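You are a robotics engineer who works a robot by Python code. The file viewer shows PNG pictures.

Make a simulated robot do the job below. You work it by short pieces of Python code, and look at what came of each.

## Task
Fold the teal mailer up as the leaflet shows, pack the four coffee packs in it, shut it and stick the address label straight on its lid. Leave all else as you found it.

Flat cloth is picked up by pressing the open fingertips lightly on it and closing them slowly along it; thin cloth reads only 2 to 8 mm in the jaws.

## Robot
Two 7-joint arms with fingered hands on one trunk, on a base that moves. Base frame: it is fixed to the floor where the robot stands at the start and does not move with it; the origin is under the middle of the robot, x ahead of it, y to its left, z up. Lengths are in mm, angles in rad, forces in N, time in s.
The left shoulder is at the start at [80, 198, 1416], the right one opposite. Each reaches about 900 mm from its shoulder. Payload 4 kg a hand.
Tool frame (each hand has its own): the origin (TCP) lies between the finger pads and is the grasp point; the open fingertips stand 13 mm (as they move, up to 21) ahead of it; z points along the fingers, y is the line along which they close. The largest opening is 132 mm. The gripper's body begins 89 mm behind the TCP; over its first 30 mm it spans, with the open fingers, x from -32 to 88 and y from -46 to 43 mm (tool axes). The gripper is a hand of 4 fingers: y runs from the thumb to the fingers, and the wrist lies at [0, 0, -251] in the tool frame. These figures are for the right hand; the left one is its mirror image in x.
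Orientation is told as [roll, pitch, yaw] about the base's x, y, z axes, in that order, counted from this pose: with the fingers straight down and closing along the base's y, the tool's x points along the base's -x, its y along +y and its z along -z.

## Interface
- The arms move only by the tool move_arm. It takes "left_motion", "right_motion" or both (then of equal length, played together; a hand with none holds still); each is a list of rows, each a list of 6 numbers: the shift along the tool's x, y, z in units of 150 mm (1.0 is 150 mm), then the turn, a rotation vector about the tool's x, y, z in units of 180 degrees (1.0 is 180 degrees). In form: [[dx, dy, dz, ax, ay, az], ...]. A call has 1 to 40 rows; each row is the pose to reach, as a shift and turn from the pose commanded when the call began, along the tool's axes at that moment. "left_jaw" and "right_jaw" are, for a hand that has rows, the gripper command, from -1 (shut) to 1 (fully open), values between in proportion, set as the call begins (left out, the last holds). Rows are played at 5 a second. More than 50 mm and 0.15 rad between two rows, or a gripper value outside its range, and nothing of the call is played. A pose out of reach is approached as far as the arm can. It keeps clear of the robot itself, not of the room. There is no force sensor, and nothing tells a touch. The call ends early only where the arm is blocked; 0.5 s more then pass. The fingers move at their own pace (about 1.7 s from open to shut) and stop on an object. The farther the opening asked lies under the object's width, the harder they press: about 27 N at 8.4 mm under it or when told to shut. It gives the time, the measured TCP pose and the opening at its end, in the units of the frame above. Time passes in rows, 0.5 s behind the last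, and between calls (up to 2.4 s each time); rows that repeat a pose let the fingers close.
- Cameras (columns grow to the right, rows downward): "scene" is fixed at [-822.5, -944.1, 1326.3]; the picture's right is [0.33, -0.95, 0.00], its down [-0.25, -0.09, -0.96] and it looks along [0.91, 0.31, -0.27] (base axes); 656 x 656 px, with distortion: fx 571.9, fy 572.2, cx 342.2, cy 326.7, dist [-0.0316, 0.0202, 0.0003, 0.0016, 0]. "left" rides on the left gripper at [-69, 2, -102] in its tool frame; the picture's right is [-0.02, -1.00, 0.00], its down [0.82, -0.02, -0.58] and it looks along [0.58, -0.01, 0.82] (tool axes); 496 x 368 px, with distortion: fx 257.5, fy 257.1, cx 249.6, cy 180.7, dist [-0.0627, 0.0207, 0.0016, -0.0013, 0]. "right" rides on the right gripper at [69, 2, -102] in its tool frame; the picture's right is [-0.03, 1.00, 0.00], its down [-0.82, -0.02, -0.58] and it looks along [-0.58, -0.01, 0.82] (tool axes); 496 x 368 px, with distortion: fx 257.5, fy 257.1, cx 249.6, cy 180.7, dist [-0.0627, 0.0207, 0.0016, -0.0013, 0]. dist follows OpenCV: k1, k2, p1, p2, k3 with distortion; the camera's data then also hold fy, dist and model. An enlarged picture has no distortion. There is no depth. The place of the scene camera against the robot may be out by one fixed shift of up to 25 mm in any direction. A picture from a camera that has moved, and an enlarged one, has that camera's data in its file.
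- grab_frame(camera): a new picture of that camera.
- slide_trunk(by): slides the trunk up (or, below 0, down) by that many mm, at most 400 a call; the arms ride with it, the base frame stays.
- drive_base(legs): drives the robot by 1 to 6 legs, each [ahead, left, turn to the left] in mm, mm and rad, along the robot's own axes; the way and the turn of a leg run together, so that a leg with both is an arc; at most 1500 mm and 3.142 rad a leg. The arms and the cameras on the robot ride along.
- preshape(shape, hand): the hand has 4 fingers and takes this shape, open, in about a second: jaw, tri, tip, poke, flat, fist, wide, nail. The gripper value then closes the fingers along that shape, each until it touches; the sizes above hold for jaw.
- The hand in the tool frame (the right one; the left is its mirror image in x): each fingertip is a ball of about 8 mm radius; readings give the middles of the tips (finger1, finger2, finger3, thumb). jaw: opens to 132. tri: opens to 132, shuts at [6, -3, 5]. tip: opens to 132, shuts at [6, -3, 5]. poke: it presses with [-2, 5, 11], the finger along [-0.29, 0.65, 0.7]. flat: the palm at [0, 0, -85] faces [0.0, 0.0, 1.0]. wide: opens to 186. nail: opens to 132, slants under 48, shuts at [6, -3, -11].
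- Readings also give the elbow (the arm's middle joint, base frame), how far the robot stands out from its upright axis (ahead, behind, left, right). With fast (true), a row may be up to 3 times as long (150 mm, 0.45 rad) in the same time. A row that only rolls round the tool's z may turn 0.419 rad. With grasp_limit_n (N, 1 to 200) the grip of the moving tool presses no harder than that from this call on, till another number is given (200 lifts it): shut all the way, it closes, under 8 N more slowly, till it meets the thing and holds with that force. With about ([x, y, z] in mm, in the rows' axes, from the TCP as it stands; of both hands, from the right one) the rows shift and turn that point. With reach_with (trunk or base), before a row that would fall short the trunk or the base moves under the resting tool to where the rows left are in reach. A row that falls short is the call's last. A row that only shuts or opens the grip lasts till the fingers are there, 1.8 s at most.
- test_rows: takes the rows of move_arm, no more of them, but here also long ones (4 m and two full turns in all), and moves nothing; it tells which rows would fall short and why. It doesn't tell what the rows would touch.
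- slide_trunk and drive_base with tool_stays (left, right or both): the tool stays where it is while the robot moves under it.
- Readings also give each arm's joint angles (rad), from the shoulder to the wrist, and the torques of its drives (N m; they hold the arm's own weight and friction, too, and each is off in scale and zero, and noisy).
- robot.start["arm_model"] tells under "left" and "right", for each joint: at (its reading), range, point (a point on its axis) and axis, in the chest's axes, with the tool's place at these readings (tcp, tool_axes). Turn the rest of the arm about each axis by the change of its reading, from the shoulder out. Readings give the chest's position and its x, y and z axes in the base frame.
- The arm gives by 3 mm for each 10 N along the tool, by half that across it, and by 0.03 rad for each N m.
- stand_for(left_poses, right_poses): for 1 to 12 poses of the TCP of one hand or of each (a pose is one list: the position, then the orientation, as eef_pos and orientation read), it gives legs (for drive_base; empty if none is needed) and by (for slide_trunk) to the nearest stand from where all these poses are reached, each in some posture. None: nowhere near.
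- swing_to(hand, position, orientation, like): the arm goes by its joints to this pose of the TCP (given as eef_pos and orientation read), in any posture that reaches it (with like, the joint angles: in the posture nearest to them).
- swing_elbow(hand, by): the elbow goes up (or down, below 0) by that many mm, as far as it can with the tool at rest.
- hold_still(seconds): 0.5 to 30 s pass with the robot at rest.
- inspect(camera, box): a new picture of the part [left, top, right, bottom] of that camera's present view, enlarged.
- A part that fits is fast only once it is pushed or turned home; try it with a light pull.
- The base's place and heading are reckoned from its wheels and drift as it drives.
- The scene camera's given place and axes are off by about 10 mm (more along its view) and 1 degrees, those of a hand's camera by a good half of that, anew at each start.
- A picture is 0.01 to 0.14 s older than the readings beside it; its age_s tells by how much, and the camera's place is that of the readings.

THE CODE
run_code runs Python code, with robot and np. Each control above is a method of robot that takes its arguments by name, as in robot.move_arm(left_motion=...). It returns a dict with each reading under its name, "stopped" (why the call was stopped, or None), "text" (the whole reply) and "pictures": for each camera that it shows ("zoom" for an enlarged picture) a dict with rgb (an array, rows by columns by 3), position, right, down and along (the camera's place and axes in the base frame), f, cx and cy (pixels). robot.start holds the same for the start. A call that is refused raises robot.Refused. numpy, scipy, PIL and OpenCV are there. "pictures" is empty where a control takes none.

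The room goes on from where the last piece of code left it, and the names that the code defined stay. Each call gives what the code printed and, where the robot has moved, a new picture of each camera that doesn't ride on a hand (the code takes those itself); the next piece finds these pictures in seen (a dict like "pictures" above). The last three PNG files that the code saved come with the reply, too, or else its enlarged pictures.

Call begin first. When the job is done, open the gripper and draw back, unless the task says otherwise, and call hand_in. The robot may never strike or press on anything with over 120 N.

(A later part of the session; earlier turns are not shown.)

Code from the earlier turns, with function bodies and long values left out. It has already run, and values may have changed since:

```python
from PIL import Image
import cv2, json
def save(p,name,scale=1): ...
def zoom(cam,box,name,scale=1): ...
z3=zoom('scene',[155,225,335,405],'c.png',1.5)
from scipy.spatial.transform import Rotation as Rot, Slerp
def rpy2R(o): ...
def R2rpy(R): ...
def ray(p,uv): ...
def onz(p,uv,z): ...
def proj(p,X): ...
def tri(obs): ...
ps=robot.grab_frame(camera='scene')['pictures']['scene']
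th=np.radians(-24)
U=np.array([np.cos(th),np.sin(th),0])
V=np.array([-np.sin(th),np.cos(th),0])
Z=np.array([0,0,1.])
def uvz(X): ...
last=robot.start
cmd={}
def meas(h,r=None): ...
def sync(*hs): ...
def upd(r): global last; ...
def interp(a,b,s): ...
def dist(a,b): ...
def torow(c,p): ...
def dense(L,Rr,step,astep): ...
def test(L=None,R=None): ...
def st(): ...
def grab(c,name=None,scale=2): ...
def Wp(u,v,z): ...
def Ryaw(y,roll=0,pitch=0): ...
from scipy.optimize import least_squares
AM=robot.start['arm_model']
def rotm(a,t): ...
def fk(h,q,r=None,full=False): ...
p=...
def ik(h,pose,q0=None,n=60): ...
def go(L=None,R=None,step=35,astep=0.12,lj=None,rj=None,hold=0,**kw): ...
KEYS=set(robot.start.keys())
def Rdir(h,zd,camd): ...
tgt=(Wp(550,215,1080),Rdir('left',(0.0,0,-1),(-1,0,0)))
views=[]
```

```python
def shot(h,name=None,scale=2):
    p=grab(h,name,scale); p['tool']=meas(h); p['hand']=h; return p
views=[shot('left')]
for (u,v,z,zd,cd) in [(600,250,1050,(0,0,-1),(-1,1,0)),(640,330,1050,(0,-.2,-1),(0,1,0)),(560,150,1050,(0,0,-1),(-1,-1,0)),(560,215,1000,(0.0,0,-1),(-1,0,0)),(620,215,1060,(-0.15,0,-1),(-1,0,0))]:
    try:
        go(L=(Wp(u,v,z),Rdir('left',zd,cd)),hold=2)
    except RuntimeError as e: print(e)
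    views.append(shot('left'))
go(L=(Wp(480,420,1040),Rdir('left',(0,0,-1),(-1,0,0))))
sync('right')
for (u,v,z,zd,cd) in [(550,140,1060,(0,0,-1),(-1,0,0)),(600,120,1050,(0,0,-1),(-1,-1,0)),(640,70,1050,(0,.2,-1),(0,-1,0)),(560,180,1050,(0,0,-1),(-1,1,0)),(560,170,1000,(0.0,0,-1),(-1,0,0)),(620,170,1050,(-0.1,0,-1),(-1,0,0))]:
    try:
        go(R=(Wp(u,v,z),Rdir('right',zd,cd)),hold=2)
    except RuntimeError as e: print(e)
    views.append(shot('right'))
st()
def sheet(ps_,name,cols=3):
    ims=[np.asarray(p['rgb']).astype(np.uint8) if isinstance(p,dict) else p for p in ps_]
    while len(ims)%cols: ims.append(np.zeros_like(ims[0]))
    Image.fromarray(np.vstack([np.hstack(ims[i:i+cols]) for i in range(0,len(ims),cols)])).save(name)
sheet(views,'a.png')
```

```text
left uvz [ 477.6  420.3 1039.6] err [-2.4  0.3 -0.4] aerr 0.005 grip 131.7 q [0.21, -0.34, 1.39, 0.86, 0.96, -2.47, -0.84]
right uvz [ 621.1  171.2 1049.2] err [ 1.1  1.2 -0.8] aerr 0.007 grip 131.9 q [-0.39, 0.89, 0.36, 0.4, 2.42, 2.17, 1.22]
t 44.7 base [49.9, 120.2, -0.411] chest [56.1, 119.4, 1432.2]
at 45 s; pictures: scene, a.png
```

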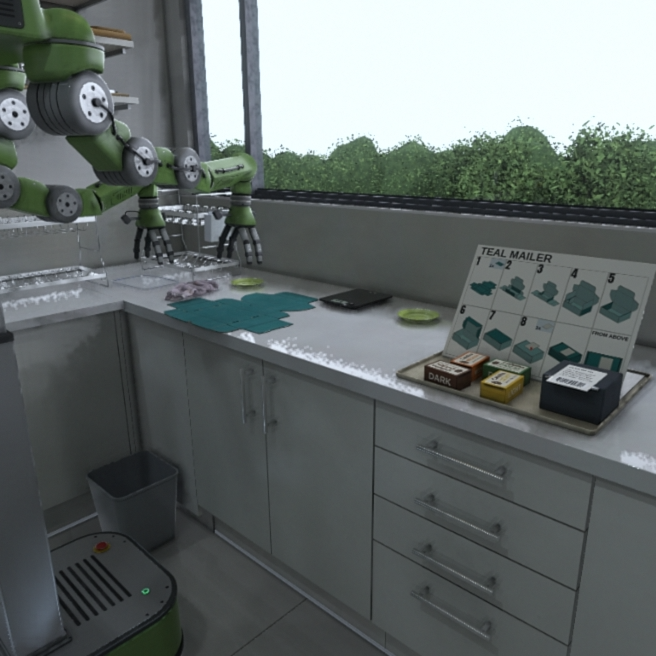

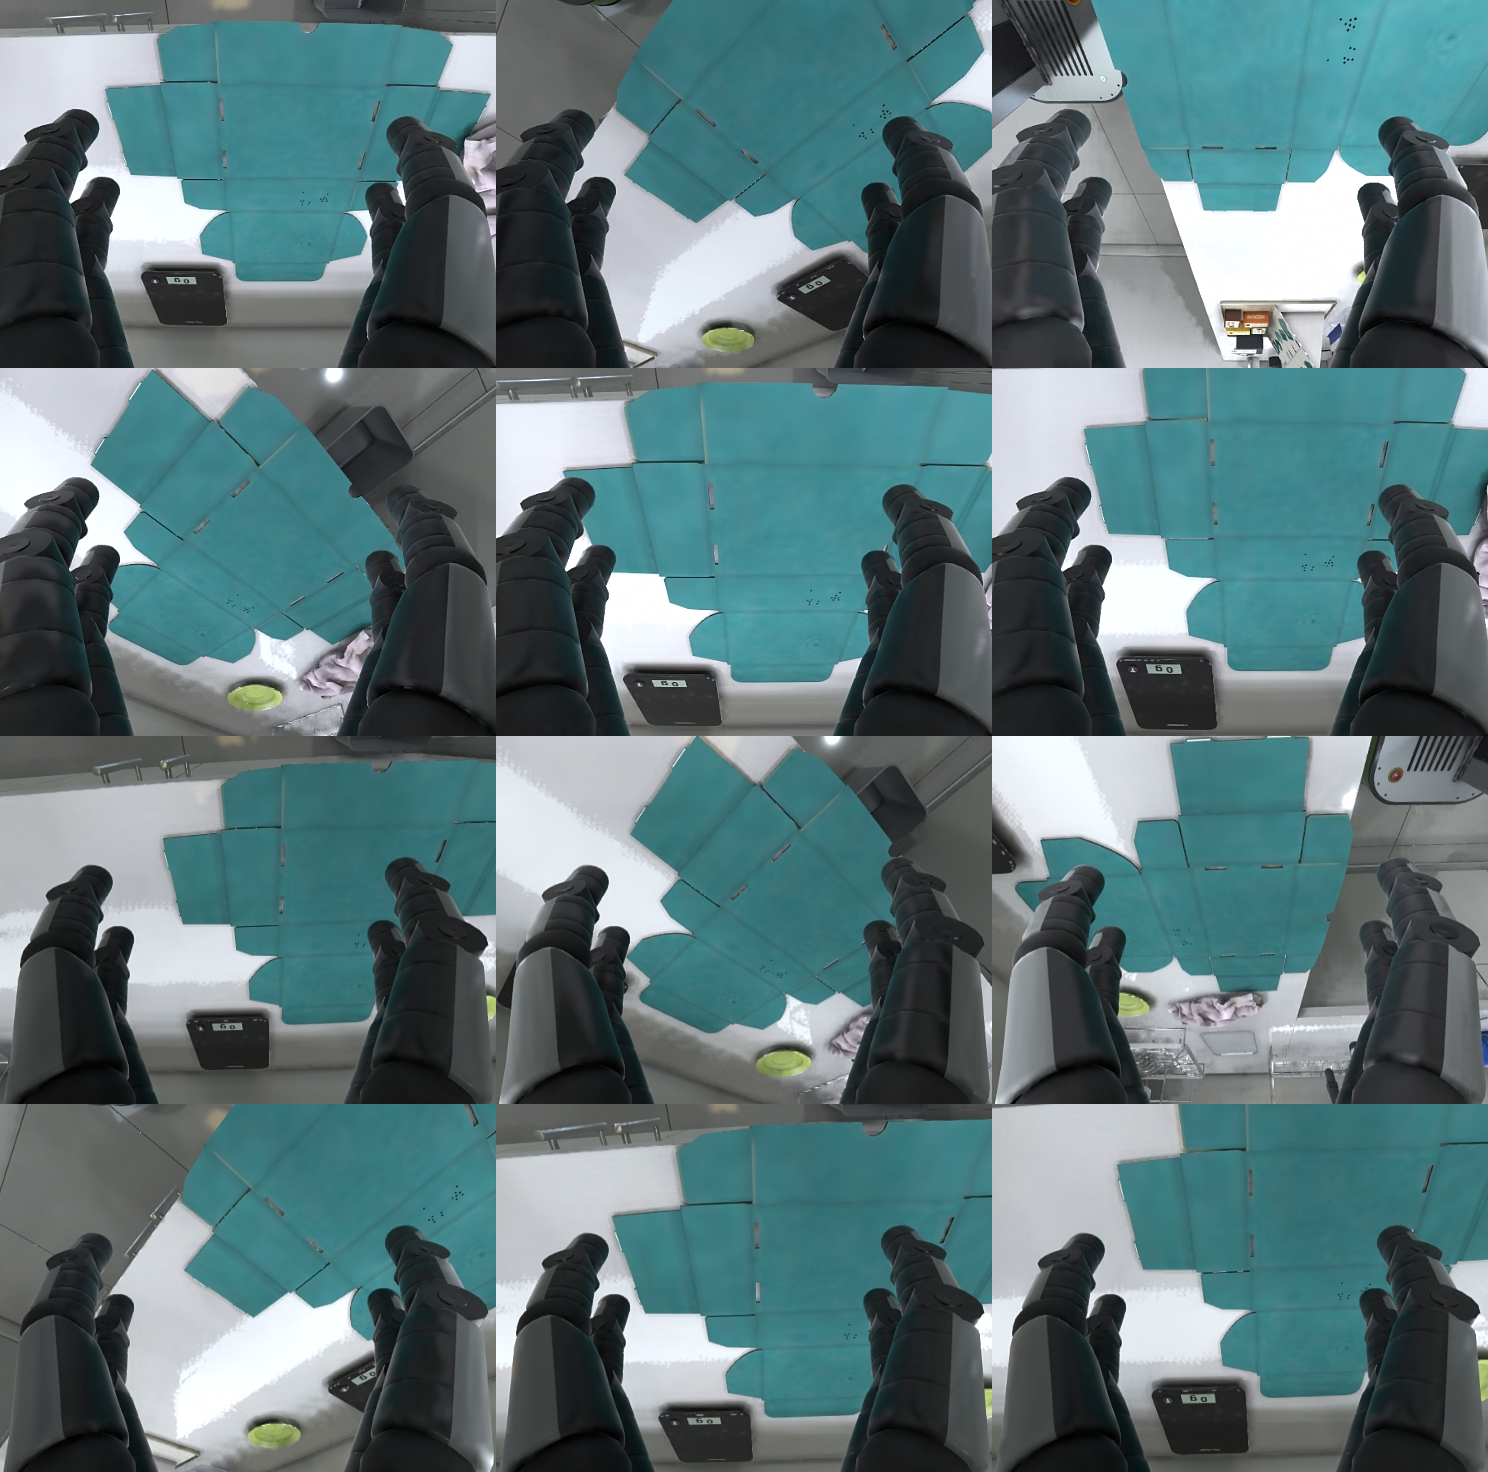

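```python
CAL={'left':np.zeros(6),'right':np.zeros(6)}
def corr(p,cal=None,dv=None):
    d=(CAL if cal is None else cal).get(p.get('hand'))
    if d is None: return p
    q=dict(p); q.pop('hand'); Rc=np.stack([p['right'],p['down'],p['along']],1); pos=np.array(p['position'])+Rc@d[:3]; Rc=Rc@Rot.from_rotvec(d[3:]).as_matrix()
    if dv is not None:
        Rv=Rot.from_rotvec(dv[3:]).as_matrix(); pos=pos+dv[:3]; Rc=Rv@Rc
    q['position']=pos; q['right'],q['down'],q['along']=Rc.T; return q
def rect(p,u0,u1,v0,v1,z,res=1.0,img=None):
    us=np.arange(u1,u0,-res); vs=np.arange(v1,v0,-res); vv,uu=np.meshgrid(vs,us)
    X=uu[...,None]*U+vv[...,None]*V+z*Z
    px=proj(p,X.reshape(-1,3)).reshape(uu.shape+(2,)).astype(np.float32)
    px[((X-p['position'])@p['along'])<0.5*np.linalg.norm(X-p['position'],axis=-1)]=-10
    return cv2.remap(np.asarray(p['rgb'] if img is None else img),px[...,0],px[...,1],cv2.INTER_LINEAR)
fm={}
for h in ('left','right'):
    S=np.stack([np.asarray(p['rgb']).astype(float) for p in views if p['hand']==h])
    m=np.zeros((368,496),np.uint8)
    cv2.fillPoly(m,[np.array([[0,150],[25,120],[70,100],[105,110],[120,140],[125,180],[140,200],[130,260],[150,368],[0,368]]),np.array([[496,170],[465,135],[410,108],[378,125],[378,175],[358,185],[360,260],[335,368],[496,368]])],255); fm[h]=m
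def tealness(rgb):
    a=np.asarray(rgb).astype(np.float32); return (a[...,1]-a[...,0]).clip(0,60)/60
feats=uvz(onz(views[0],np.array([[212,178],[260,348],[328,162],[315,80],[368,405],[402,470],[405,507],[467,522],[444,218],[449,319],[752,222],[723,321],[617,60],[905,90],[878,174],[980,187],[657,522],[727,507],[732,470],[363,357],[430,44],[805,52]])/2,903))
def match(feats,cal,z0,win=14,srch=10,dvs=None):
    obs=[]
    for k,f in enumerate(feats):
        ref=None; cand=[]
        for i,p in enumerate(views):
            q=corr(p,cal,None if dvs is None else dvs[i]); w=win+srch
            ok=rect(q,f[0]-win-2,f[0]+win+2,f[1]-win-2,f[1]+win+2,z0,1,img=255-fm[p['hand']])
            if ok.min()<200: continue
            cand.append((np.linalg.norm(q['position']-Wp(*f[:2],z0)),i,q,cv2.GaussianBlur(rect(q,f[0]-w,f[0]+w,f[1]-w,f[1]+w,z0,.5,img=tealness(p['rgb'])),(0,0),1)))
        if len(cand)<3: continue
        cand.sort(key=lambda c:c[1]); T=cand[0][3][2*srch:-2*srch,2*srch:-2*srch]
        for _,i,q,I in cand:
            s=cv2.matchTemplate(I,T,cv2.TM_CCOEFF_NORMED); _,mx,_,loc=cv2.minMaxLoc(s)
            if mx<0.75: continue
            X=Wp(f[0]-(loc[1]-2*srch)*.5,f[1]-(loc[0]-2*srch)*.5,z0); obs.append((k,i,proj(q,X)[0]))
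    return obs
def ba(obs,feats):
    n=len(views); K=np.array([o[0] for o in obs]); I=np.array([o[1] for o in obs]); P=np.array([o[2] for o in obs])
    def res(x):
        cal={'left':x[:6],'right':x[6:12]}; z0=x[12]; dv=x[13:13+6*n].reshape(n,6); F=x[13+6*n:].reshape(-1,2); X=F[:,:1]*U+F[:,1:]*V+z0*Z
        r=[(proj(corr(views[i],cal,dv[i]),X[K[I==i]])-P[I==i]).ravel()/0.6 for i in range(n) if (I==i).any()]
        return np.concatenate(r+[x[:12]/np.tile([5,5,5,.012,.012,.012],2),(dv/[.5,.5,.5,.002,.002,.002]).ravel(),(F-feats[:,:2]).ravel()/50])
    x0=np.r_[np.zeros(12),903,np.zeros(6*n),feats[:,:2].ravel()]
    s=least_squares(res,x0,loss='soft_l1',x_scale='jac'); x=s.x
    print('n',len(obs),'median px',np.median(abs(s.fun[:2*len(obs)]))*.6,'z0',x[12])
    return {'left':x[:6],'right':x[6:12]},x[12],x[13:13+6*n].reshape(n,6),x[13+6*n:].reshape(-1,2)
cal=CAL;z0=903;F=feats;dvs=None
for it,sr in enumerate((14,6,4)):
    obs=match(F,cal,z0,srch=sr,dvs=dvs); cal,z0,dvs,F=ba(obs,F)
    print({h:np.round(cal[h],4).tolist() for h in cal})
print(np.round(dvs*[1,1,1,1000,1000,1000],1))
CAL=cal
```

```text
n 94 median px 0.21393459166597495 z0 859.6900317007247
{'left': [1.9615, -0.3033, 0.2771, 0.0037, -0.0022, -0.0092], 'right': [-1.7229, -2.7033, -5.1181, 0.0019, 0.0023, -0.0072]}
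n 115 median px 0.10267059260487343 z0 857.3633601273513
{'left': [3.3945, 4.3514, -0.4296, 0.0038, -0.0049, -0.0065], 'right': [-1.4403, -0.028, -7.0867, -0.0019, 0.003, -0.0038]}
n 128 median px 0.09576755793182201 z0 853.0991599199346
{'left': [3.3342, 2.6058, 1.3909, 0.0012, -0.0015, -0.0089], 'right': [-1.1578, -1.2, -4.967, -0.0032, 0.0058, -0.0071]}
[[ 0.7 -0.1 -0.3 -0.1 -1.   0.2]
 [-0.1  0.2 -0.1  0.8  0.1 -0.2]
 [ 0.   0.1 -0.1  1.3 -0.4 -0.2]
 [ 0.1 -0.   0.5  0.5 -2.2 -0.2]
 [-0.3  0.3  0.   0.8  0.5 -0. ]
 [ 0.1 -0.1 -0.  -0.7  0.2  0.7]
 [-0.1  0.1  0.5  1.1 -0.6 -0.4]
 [-0.6  0.1 -0.1  0.8  2.2  1.2]
 [ 0.   0.2 -0.5 -2.1 -0.1  0.3]
 [ 0.2 -0.2  0.1 -1.1 -1.2 -0.2]
 [-0.1 -0.3 -0.  -1.5  0.3  0.3]
 [-0.  -0.3  0.  -2.4 -0.3 -1. ]]
at 45 s; pictures: none, as the robot has not moved
```

```python
for it,sr in enumerate((6,4,3)):
    obs=match(F,cal,z0,srch=sr,dvs=dvs); cal,z0,dvs,F=ba(obs,F)
    print({h:np.round(cal[h],4).tolist() for h in cal})
CAL=cal
def mosaic(ps_,u0,u1,v0,v1,z,res=.5,dvs=None):
    acc=0;wt=0
    for i,p in enumerate(ps_):
        q=corr(p,None,None if dvs is None else dvs[i])
        I=rect(q,u0,u1,v0,v1,z,res).astype(float); m=cv2.erode(255-fm[p['hand']],np.ones((3,3)),borderValue=0)
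        w=(rect(q,u0,u1,v0,v1,z,res,img=m)>250).astype(float)
        us=np.arange(u1,u0,-res); vs=np.arange(v1,v0,-res); vv,uu=np.meshgrid(vs,us); c=uvz(q['position'])
        w*=((c[2]-z)/((uu-c[0])**2+(vv-c[1])**2+(c[2]-z)**2)**1.5*1e5)**2
        acc=acc+I*w[...,None]; wt=wt+w
    return (acc/(wt[...,None]+1e-12)).astype(np.uint8)
def gridim(I,u0,u1,v0,v1,res,stp=50):
    I=I.copy()
    for u in np.arange(np.ceil(u0/stp)*stp,u1,stp):
        y=int(round((u1-u)/res)); cv2.line(I,(0,y),(12,y),(255,0,0),1); cv2.putText(I,'%d'%u,(14,y+4),0,.4,(255,0,0),1)
        for v in np.arange(np.ceil(v0/stp)*stp,v1,stp): cv2.drawMarker(I,(int(round((v1-v)/res)),y),(255,60,0),0,5,1)
    for v in np.arange(np.ceil(v0/stp)*stp,v1,stp):
        x=int(round((v1-v)/res)); cv2.putText(I,'%d'%v,(x-12,12),0,.4,(255,0,0),1)
    return I
M=mosaic(views,470,1120,-80,640,z0,.5,dvs)
Image.fromarray(gridim(M,470,1120,-80,640,.5)).save('a.png'); print(F)
```

```text
n 132 median px 0.10889839460425323 z0 852.2642643803327
{'left': [3.8653, 2.4447, 2.2488, 0.0008, -0.0025, -0.0056], 'right': [-0.9441, -2.6535, -4.3759, -0.0066, 0.0057, -0.0029]}
n 132 median px 0.10461880948285797 z0 852.727528094945
{'left': [3.6698, 2.3603, 1.5014, -0.0001, -0.0016, -0.0065], 'right': [-0.4404, -2.9361, -4.9406, -0.0084, 0.0046, -0.0053]}
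n 132 median px 0.09936887592988343 z0 852.7588111550004
{'left': [3.4981, 2.1629, 1.8334, -0.0007, -0.0015, -0.0057], 'right': [-1.0087, -2.7494, -4.644, -0.0078, 0.0061, -0.0035]}
[[578.9  36.1]
 [698.5  14.3]
 [568.5 112.1]
 [522.7 111.4]
 [762.4 114.8]
 [840.2 136.4]
 [891.9 136.9]
 [913.4 195.4]
 [602.6 182.9]
 [680.4 184. ]
 [582.4 386.5]
 [663.6 375.2]
 [504.9 273.1]
 [506.2 416.1]
 [562.3 459.3]
 [551.6 481.7]
 [898.  390.9]
 [886.  484.6]
 [830.9 471.4]
 [715.  116.2]
 [503.3 178.1]
 [497.5 362.7]]
at 45 s; pictures: a.png
```

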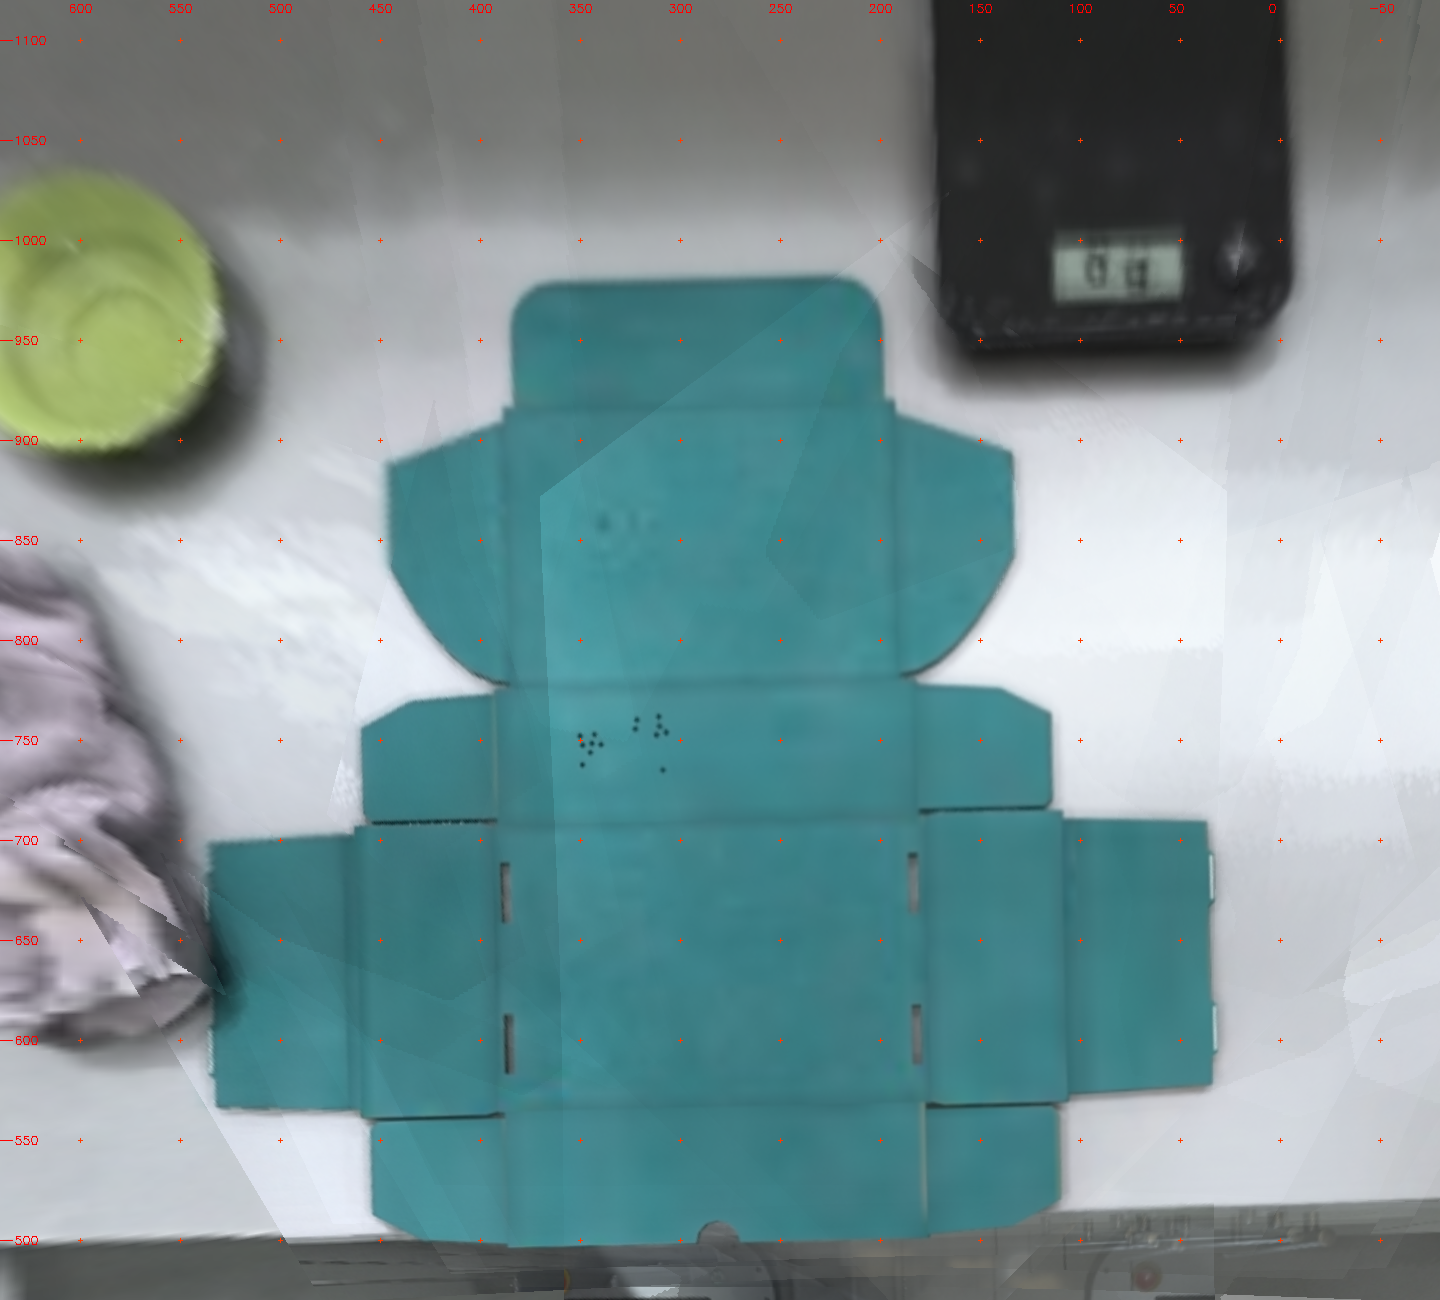

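```python
Cb=Wp(638.5,284.6,0)
th=np.radians(-24+1.4); U=np.array([np.cos(th),np.sin(th),0]); V=np.array([-np.sin(th),np.cos(th),0])
c=uvz(Cb); print(c)
M=mosaic(views,c[0]-160,c[0]+360,c[1]-270,c[1]+100,z0,1/3,dvs)
I=cv2.convertScaleAbs(M,alpha=1.5,beta=-30)
for a in range(-150,360,10):
    y=int((360-a)*3); cv2.line(I,(0,y),(10 if a%50 else 20,y),(255,0,0),1)
    if a%50==0: cv2.putText(I,str(a),(22,y+4),0,.5,(255,0,0),1)
for b in range(-260,100,10):
    x=int((100-b)*3); cv2.line(I,(x,0),(x,10 if b%50 else 20),(255,0,0),1)
    if b%50==0: cv2.putText(I,str(b),(x-15,35),0,.5,(255,0,0),1)
Image.fromarray(I).save('a.png')
from scipy.signal import find_peaks
from scipy.ndimage import gaussian_filter1d as gf
def prof(a0,a1,b0,b1,axis):
    m=mosaic(views,c[0]+a0,c[0]+a1,c[1]+b0,c[1]+b1,z0,.25,dvs).astype(float)
    g=m[...,1].mean(1-axis); t=(m[...,1]-m[...,0]).mean(1-axis); xs=(a1 if axis==0 else b1)-np.arange(len(g))*.25
    d=gf(g,20)-gf(g,2); pk,_=find_peaks(d,height=1.5); e=abs(np.gradient(gf(t,2))); pe,_=find_peaks(e,height=1.5)
    print('dark',[(xs[i].item(),round(d[i].item(),1)) for i in pk]); print(' edges',xs[pe])
prof(-160,360,-80,-30,0); prof(-15,15,-270,270,1); prof(-120,-85,-200,200,1); prof(85,120,-200,200,1); prof(205,245,-200,200,1); prof(290,315,-200,200,1); prof(-160,160,-150,-115,0); prof(-160,160,-240,-195,0)
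```

```text
[645.3 268.9   0. ]
dark [(339.5, 20.4), (278.25, 3.1), (139.75, 5.4), (71.25, 5.0), (-71.75, 3.9), (-141.75, 7.8), (-149.75, 5.8)]
 edges [-139.5]
dark [(252.0, 5.3), (247.0, 12.4), (182.0, 5.4), (175.25, 4.2), (107.5, 7.0), (77.0, 3.9), (-107.75, 5.0), (-177.5, 6.6), (-248.75, 19.2)]
 edges [-249.]
dark [(171.25, 30.4), (104.75, 4.0), (77.75, 1.5), (-106.25, 6.2), (-171.25, 15.8)]
 edges [ 172.2 -102.  -105.5 -171.5]
dark [(171.25, 27.2), (109.0, 2.1), (103.0, 3.5), (78.5, 5.1), (62.25, 9.5), (57.0, 5.3), (35.0, 3.4), (22.75, 4.0), (20.0, 2.8), (-104.5, 4.3), (-171.5, 33.7)]
 edges [ 172.  -172.2]
dark [(153.5, 19.8), (96.5, 5.1), (81.0, 6.7), (48.5, 2.2), (-97.25, 5.5), (-155.25, 28.2)]
 edges [ 154.5   80.  -156.5]
dark [(116.75, 2.0), (90.5, 22.0), (-91.75, 21.4), (-122.5, 2.6), (-132.25, 5.5)]
 edges [ 92.2 -93. ]
dark [(133.5, 29.4), (74.0, 34.1), (-74.5, 42.2), (-138.0, 2.2), (-140.5, 5.5), (-146.25, 2.6), (-149.0, 2.1)]
 edges [ 135.2  -72.8  -75.8 -136. ]
dark [(148.5, 1.7), (65.0, 24.5), (-68.0, 25.0), (-129.5, 23.0), (-139.25, 4.5), (-142.0, 2.3), (-158.0, 2.5)]
 edges [ 66.5 -67.8]
at 45 s; pictures: a.png
```

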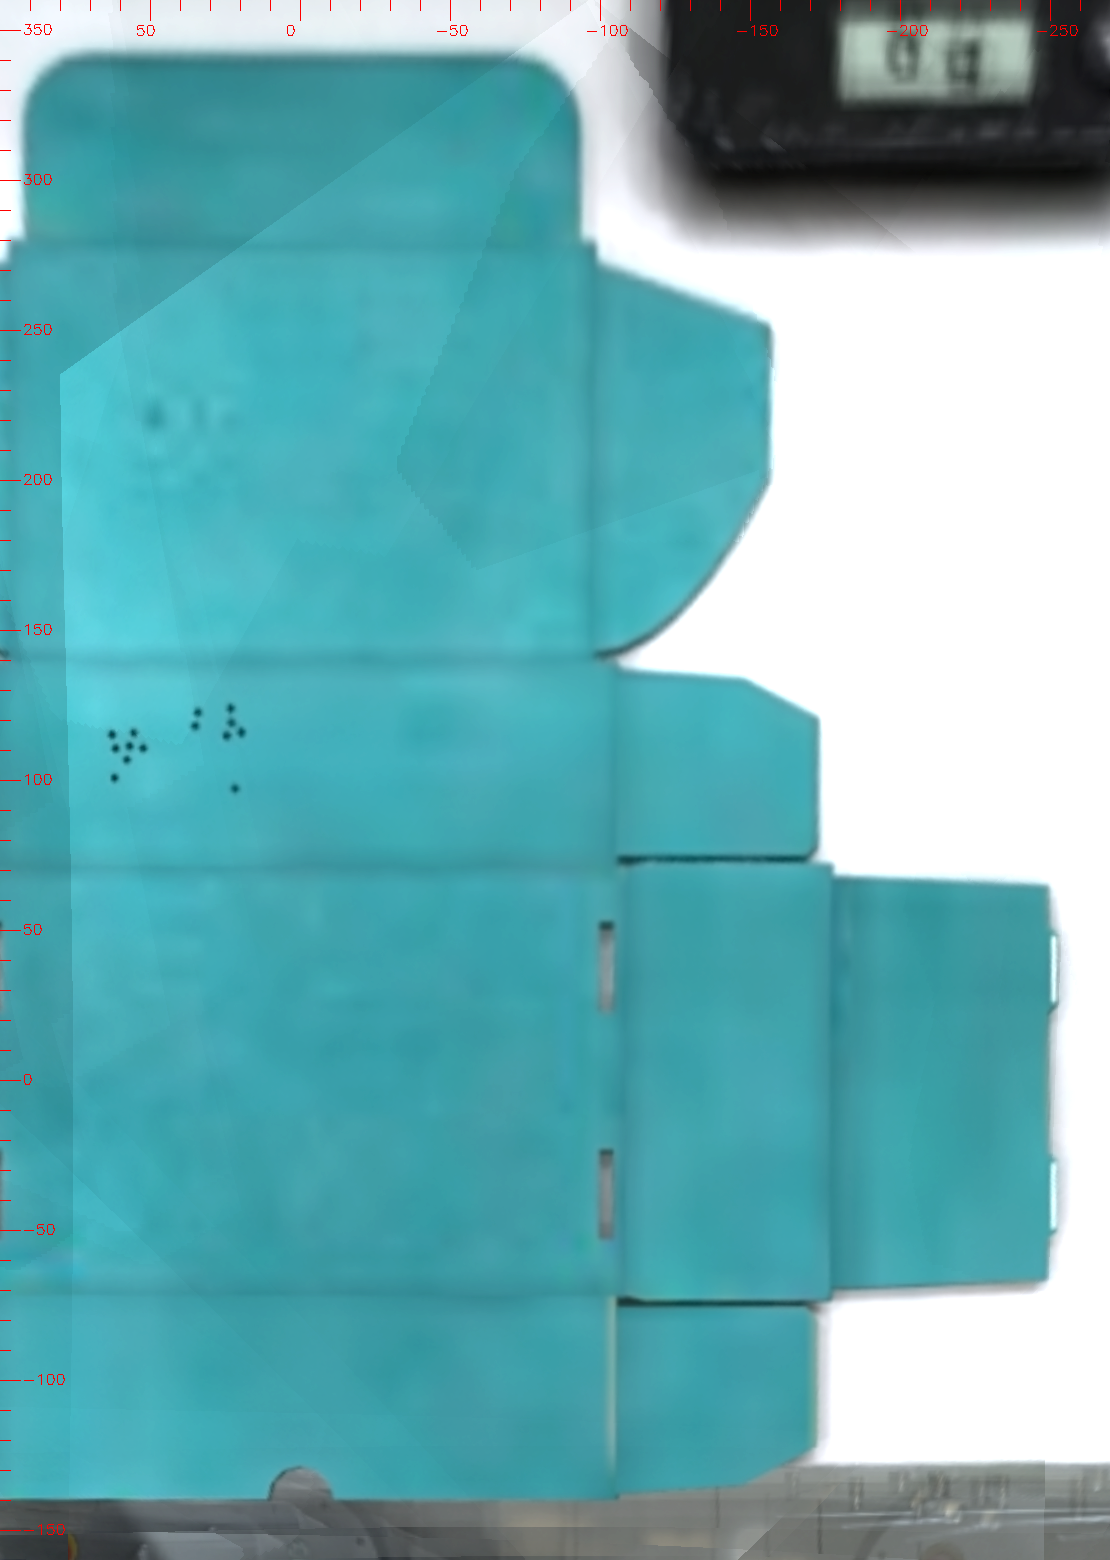

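```python
sync()
go(R=(Wp(480,-200,1000),Rdir('right',(0,0,-1),(-1,0,0))))
ims=[]
def zscene(X,half,name=None,scale=1):
    uv=proj(ps,X)[0]; b=[int(uv[0]-half),int(uv[1]-half),int(uv[0]+half),int(uv[1]+half)]
    p=robot.inspect(camera='scene',box=b)['pictures']['zoom']
    if name: save(p,name,scale)
    return p
for shp,j in (('jaw',-1),('nail',-0.4),('nail',-1),('poke',None),('flat',None),('tip',-1)):
    if last['right_shape']!=shp: upd(robot.preshape(shape=shp,hand='right'))
    if j is not None: go(rj=j)
    print(shp,j,last['right_grip_width'],last['right_fingertips'])
    ims.append(zscene(cmd['right'][0]+[0,0,70],55))
sheet(ims,'a.png')
```

```text
jaw -1 0.1 [[18.5, 4.5, 4.5], [-18.5, 5.5, 5.4], [-17.5, -4.6, 5.6], [18.3, -5.9, 3.7]]
nail -0.4 38.8 [[18.0, 26.3, -11.2], [-17.7, 26.6, -10.9], [-17.9, -27.5, -10.8], [17.4, -30.1, -9.8]]
nail -1 0.0 [[17.7, 2.7, -11.4], [-17.5, 4.7, -10.5], [-18.1, -4.9, -11.7], [17.6, -6.5, -12.3]]
poke None 0.0 [[18.1, 7.3, -31.3], [-17.5, 10.6, -31.0], [-17.6, -8.8, -28.8], [1.2, 2.1, 5.7]]
flat None 0.0 [[18.4, 16.9, 14.3], [-17.7, 9.5, 13.0], [-18.3, -10.2, 13.9], [8.7, 22.1, 1.8]]
tip -1 0.0 [[18.6, 4.3, 5.3], [-18.0, 4.6, 4.8], [-17.6, -5.0, 5.0], [17.5, -5.9, 5.8]]
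at 68 s; pictures: scene, a.png
```

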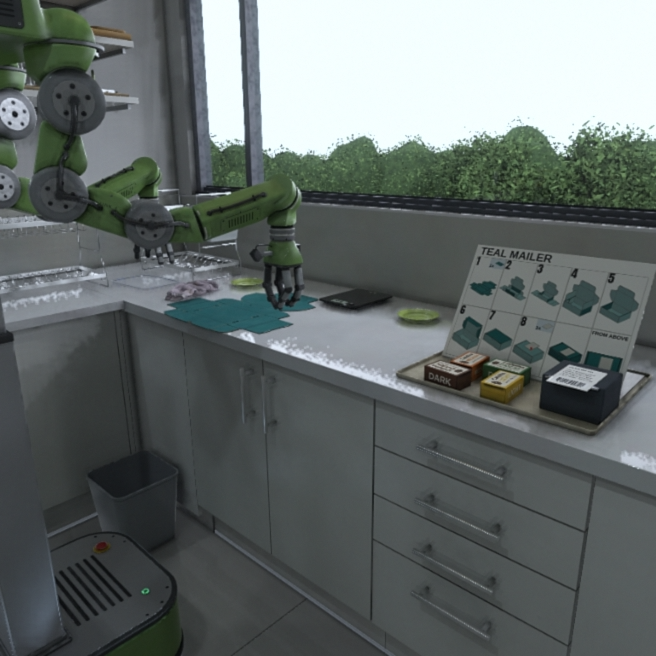

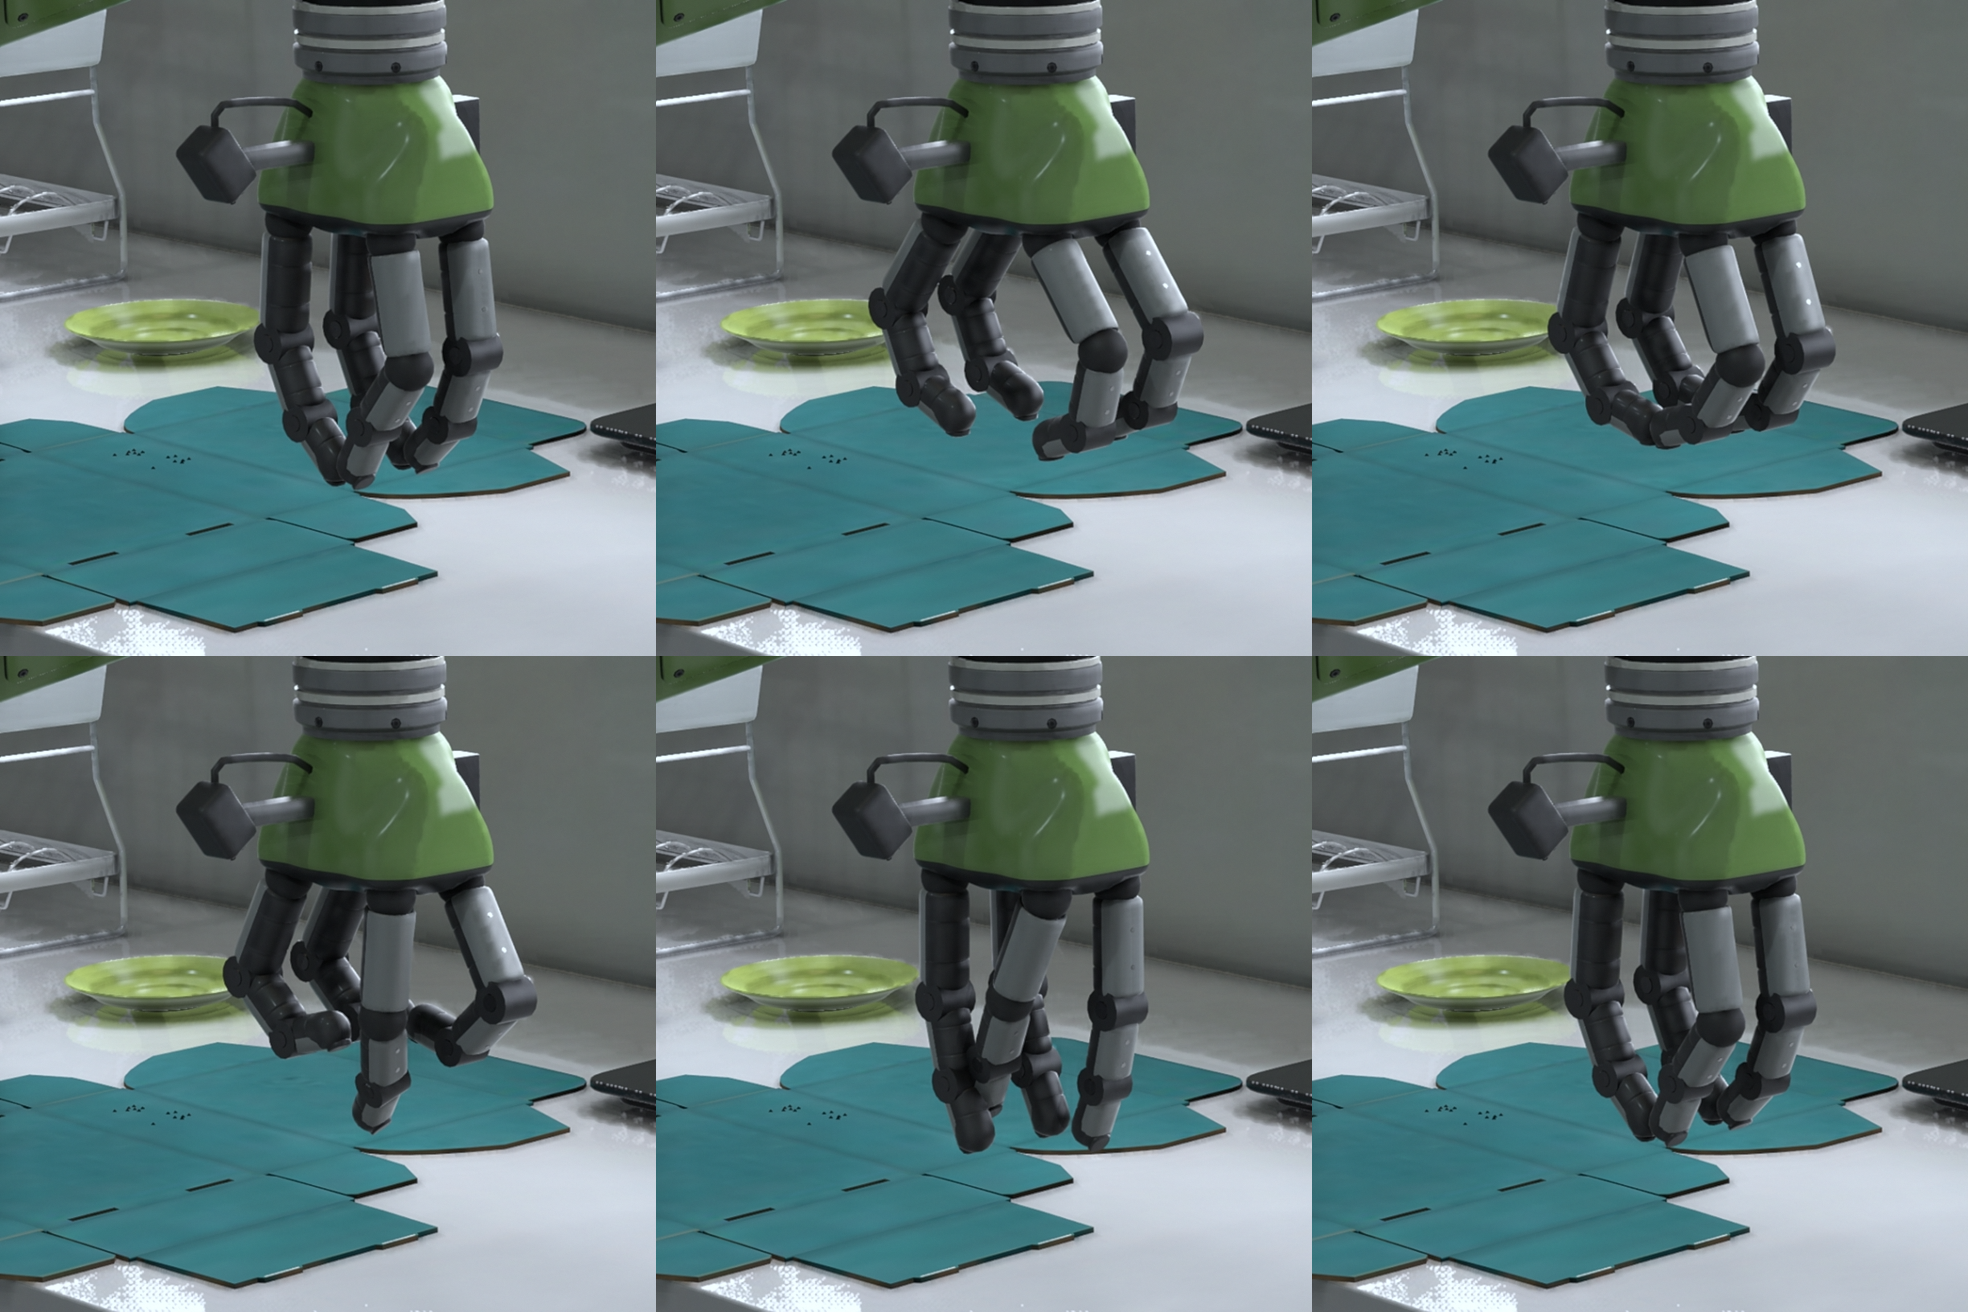

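```python
upd(robot.preshape(shape='jaw',hand='right'))
ZT=852.7
def sym(pts): return pts+[(a,-b) for a,b in pts[::-1]]
PAN={'base':(None,None,None,sym([(-71.5,107.5),(71.5,107.5)])),
 'F':('base',(-71.5,0),(0,1),sym([(-71.5,104.5),(-139.5,104.5),(-139.5,10),(-132,7),(-129,0.1)])),
 'B':('base',(71.5,0),(0,-1),sym([(71.5,104.5),(140,104.5)])),
 'lid':('B',(140,0),(0,-1),sym([(140,97),(278.5,97)])),
 'tuck':('lid',(278.5,0),(0,-1),sym([(278.5,93),(323,93),(335,87),(341,75)]))}
for n,s in (('L',1),('R',-1)):
    m=lambda pts:[(a,s*b) for a,b in pts]
    PAN['eF'+n]=('F',(0,s*104.5),(s,0),m([(-75,104.5),(-75,169),(-78,172),(-122,172),(-134,148),(-138,104.5)]))
    PAN['eB'+n]=('B',(0,s*104.5),(s,0),m([(75,104.5),(75,169),(78,172),(121,172),(133.5,148),(137.5,104.5)]))
    PAN['d'+n]=('lid',(0,s*97),(s,0),m([(141,97),(143,108),(152,122),(172,138),(201,156),(251,156),(272,97)]))
    PAN['S'+n]=('base',(0,s*107.5),(s,0),m([(-72.5,107.5),(-72.5,176),(72.5,176),(72.5,107.5)]))
    PAN['T'+n]=('S'+n,(0,s*176),(s,0),m([(-68.5,176),(-68.5,182),(68.5,182),(68.5,176)]))
    PAN['I'+n]=('T'+n,(0,s*182),(s,0),m([(-68.5,182),(-66,249),(66,249),(68.5,182)]))
ANG={k:0. for k in PAN if k!='base'}
BOX=np.array([645.3,268.9,0.])   # u, v, yaw(deg)
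def Bf(box=None):
    box=BOX if box is None else box
    y=np.radians(box[2]); A=np.cos(y)*U+np.sin(y)*V; return Wp(box[0],box[1],ZT-1.5),np.stack([A,np.cross(Z,A),Z],1)
def Bp(a,b,h,box=None):
    o,Rb=Bf(box); return o+Rb@np.array([a,b,h],float)
def toB(X):
    o,Rb=Bf(); return (np.array(X)-o)@Rb
def panelT(k,ang):
    par,pt,ax,_=PAN[k]
    if par is None: return np.eye(3),np.zeros(3)
    Rp,tp=panelT(par,ang); Rk=rotm([ax[0],ax[1],0],np.radians(ang[k])); P=np.array([pt[0],pt[1],0.])
    return Rp@Rk,tp+Rp@(P-Rk@P)
def ppt(k,a,b,n=0,ang=None,box=None):
    Rk,t=panelT(k,ANG if ang is None else ang); return Bp(*(Rk@np.array([a,b,n],float)+t),box=box)
def overlay(p,name=None,scale=2,ang=None,box=None,n=0,keys=None):
    q=corr(p); I=np.array(Image.fromarray(np.asarray(p['rgb']).astype(np.uint8)).resize((int(p['rgb'].shape[1]*scale),int(p['rgb'].shape[0]*scale)),Image.LANCZOS))
    for k in keys or PAN:
        P=np.array([ppt(k,a,b,n,ang,box) for a,b in PAN[k][3]]); P=np.vstack([P,P[:1]])
        for i in range(len(P)-1):
            S=np.linspace(P[i],P[i+1],max(2,int(np.linalg.norm(P[i]-P[i+1])/4))); d=S-q['position']; S=S[d@q['along']>0.55*np.linalg.norm(d,axis=1)]
            if len(S):
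                for x,y in (proj(q,S)+.5)*scale-.5:
                    if abs(x)<5000 and abs(y)<5000: cv2.circle(I,(int(round(x)),int(round(y))),1,(255,40,40),-1)
    if name: Image.fromarray(I).save(name)
    return I
pk=[((-66,-249),(575,591)),((66,-249),(756,540)),((121,-172),(738,496)),((251,-156),(878,450)),((-66,249),(66,433)),((66,249),(245,397)),((251,156),(555,371)),((-122,172),(51,472)),((-73.5,-106),(398,544)),((73.5,-106),(601,491)),((-73.5,106),(181,474))]
X=np.array([Bp(a,b,1.5) for (a,b),_ in pk]); Pp=(np.array([p for _,p in pk])+.5)/1.5-.5
z3['hand']='scene'
s=least_squares(lambda d:np.r_[(proj(corr(z3,{'scene':d}),X)-Pp).ravel(),d/[15,15,20,.015,.015,.015]],np.zeros(6),x_scale='jac'); print(np.round(s.x,4).tolist(),s.fun)
CAL['scene']=s.x
def zscene(X,half,name=None,scale=1):
    uv=proj(corr(dict(ps,hand='scene')),X)[0]; b=[int(uv[0]-half),int(uv[1]-half),int(uv[0]+half),int(uv[1]+half)]
    p=robot.inspect(camera='scene',box=b)['pictures']['zoom']; p['hand']='scene'
    if name: save(p,name,scale)
    return p
p=zscene(Bp(50,0,50),90); I=overlay(p,None,1.6,n=1.5)
for h in ('left','right'):
    P,Rm=meas(h)
    for t in last[h+'_fingertips']:
        x,y=(proj(corr(p),P+Rm@np.array(t))[0]+.5)*1.6; cv2.circle(I,(int(x),int(y)),4,(255,255,0),-1)
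Image.fromarray(I).save('a.png')
```

```text
[8.7191, -2.2275, -25.617, -0.0192, -0.0164, -0.0053] [-1.1  0.4  1.7  0.   0.1 -0.2 -0.7 -0.1 -0.3 -0.  -0.3 -0.2 -0.4  0.4 -0.1 -0.5 -0.7 -0.8  0.8  0.1  1.   0.9  0.6 -0.1 -1.3 -1.3 -1.1 -0.4]
at 69 s; pictures: scene, a.png
```

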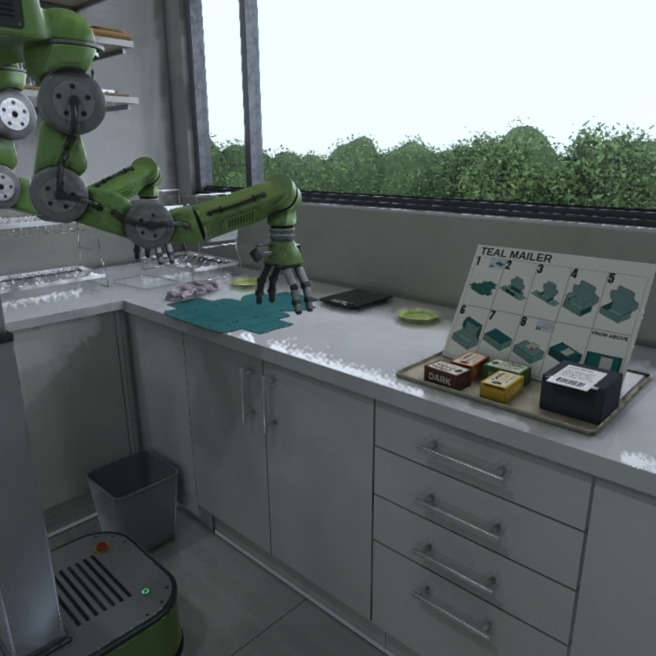

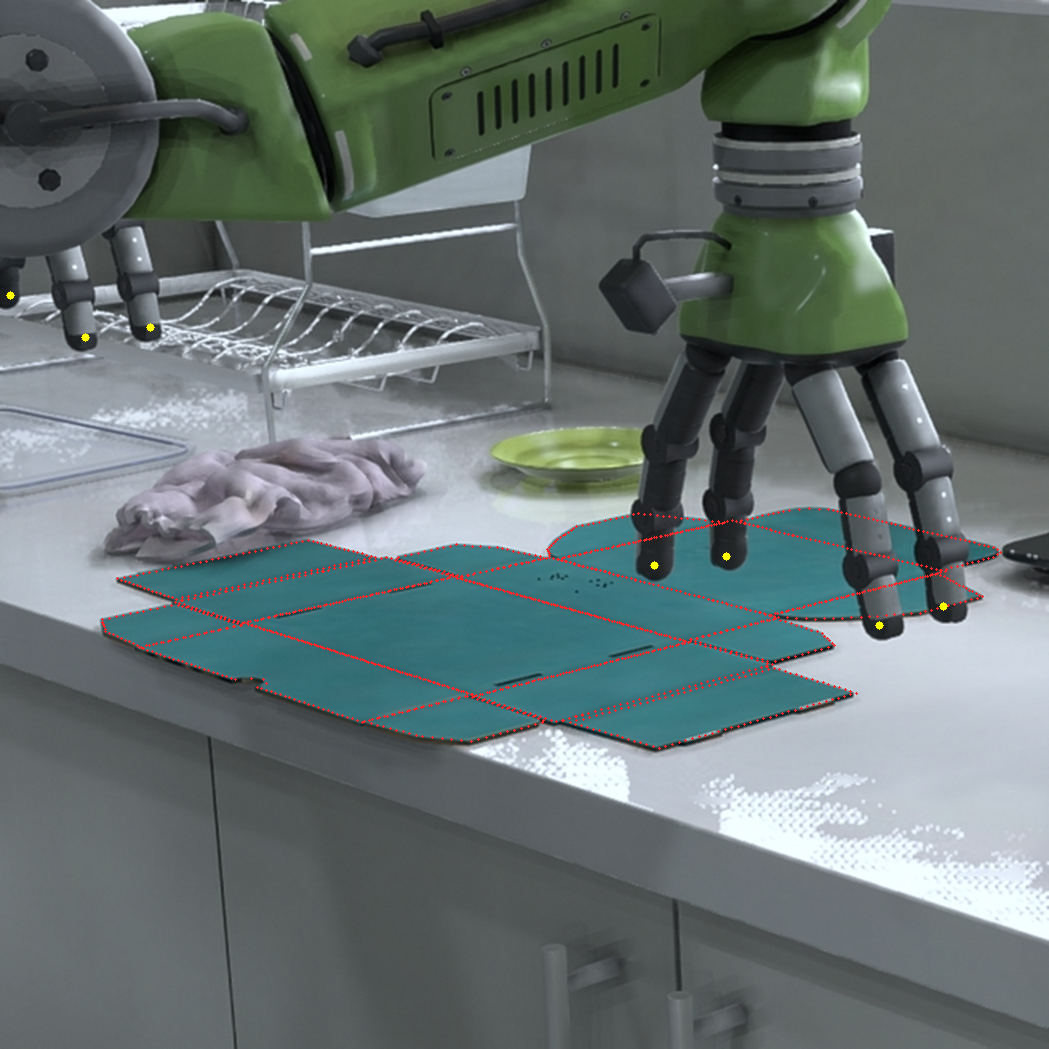

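```python
def zoom(cam,box,name=None,scale=1):
    p=robot.inspect(camera=cam,box=[int(b) for b in box])['pictures']['zoom']; p['hand']=cam
    if name: save(p,name,scale)
    return p
zp=zoom('scene',[420,310,535,425],'a.png',1.5)
zl=zoom('scene',[525,315,635,425],'b.png',1.5)
ps['hand']='scene'
print('tray',uvz(onz(corr(ps),[[397,373],[592,432],[652,376]],865)))
print('edge',uvz(onz(corr(ps),[[125,302],[270,349],[400,390],[650,477]],850)))
print('robot',uvz(np.r_[last['robot x, y, heading'][:2],0]), last['robot x, y, heading'][2]-th)
tg=(Wp(520,-480,1050),Rdir('right',(0,0,-1),(-0.5,1,0))); print(test(R=tg))
go(R=tg); pt1=shot('right','c.png')
```

```text
tray [[ 569.8 -479.2  865. ]
 [ 573.3 -914.   865. ]
 [ 943.5 -913.6  865. ]]
edge [[  501.    663.    850. ]
 [  513.1  -103.5   850. ]
 [  524.   -522.9   850. ]
 [  508.8 -1030.1   850. ]]
robot [ -0.1 130.1   0. ] -0.01655558904928145
every row is in reach
right fingertips at the last pose, as now bent (base frame): [[367.0, -621.0, 1041.0], [369.0, -657.0, 1040.0], [223.0, -667.0, 1040.0], [220.0, -631.0, 1041.0]]
at 72 s; pictures: scene, a.png, b.png, c.png
```

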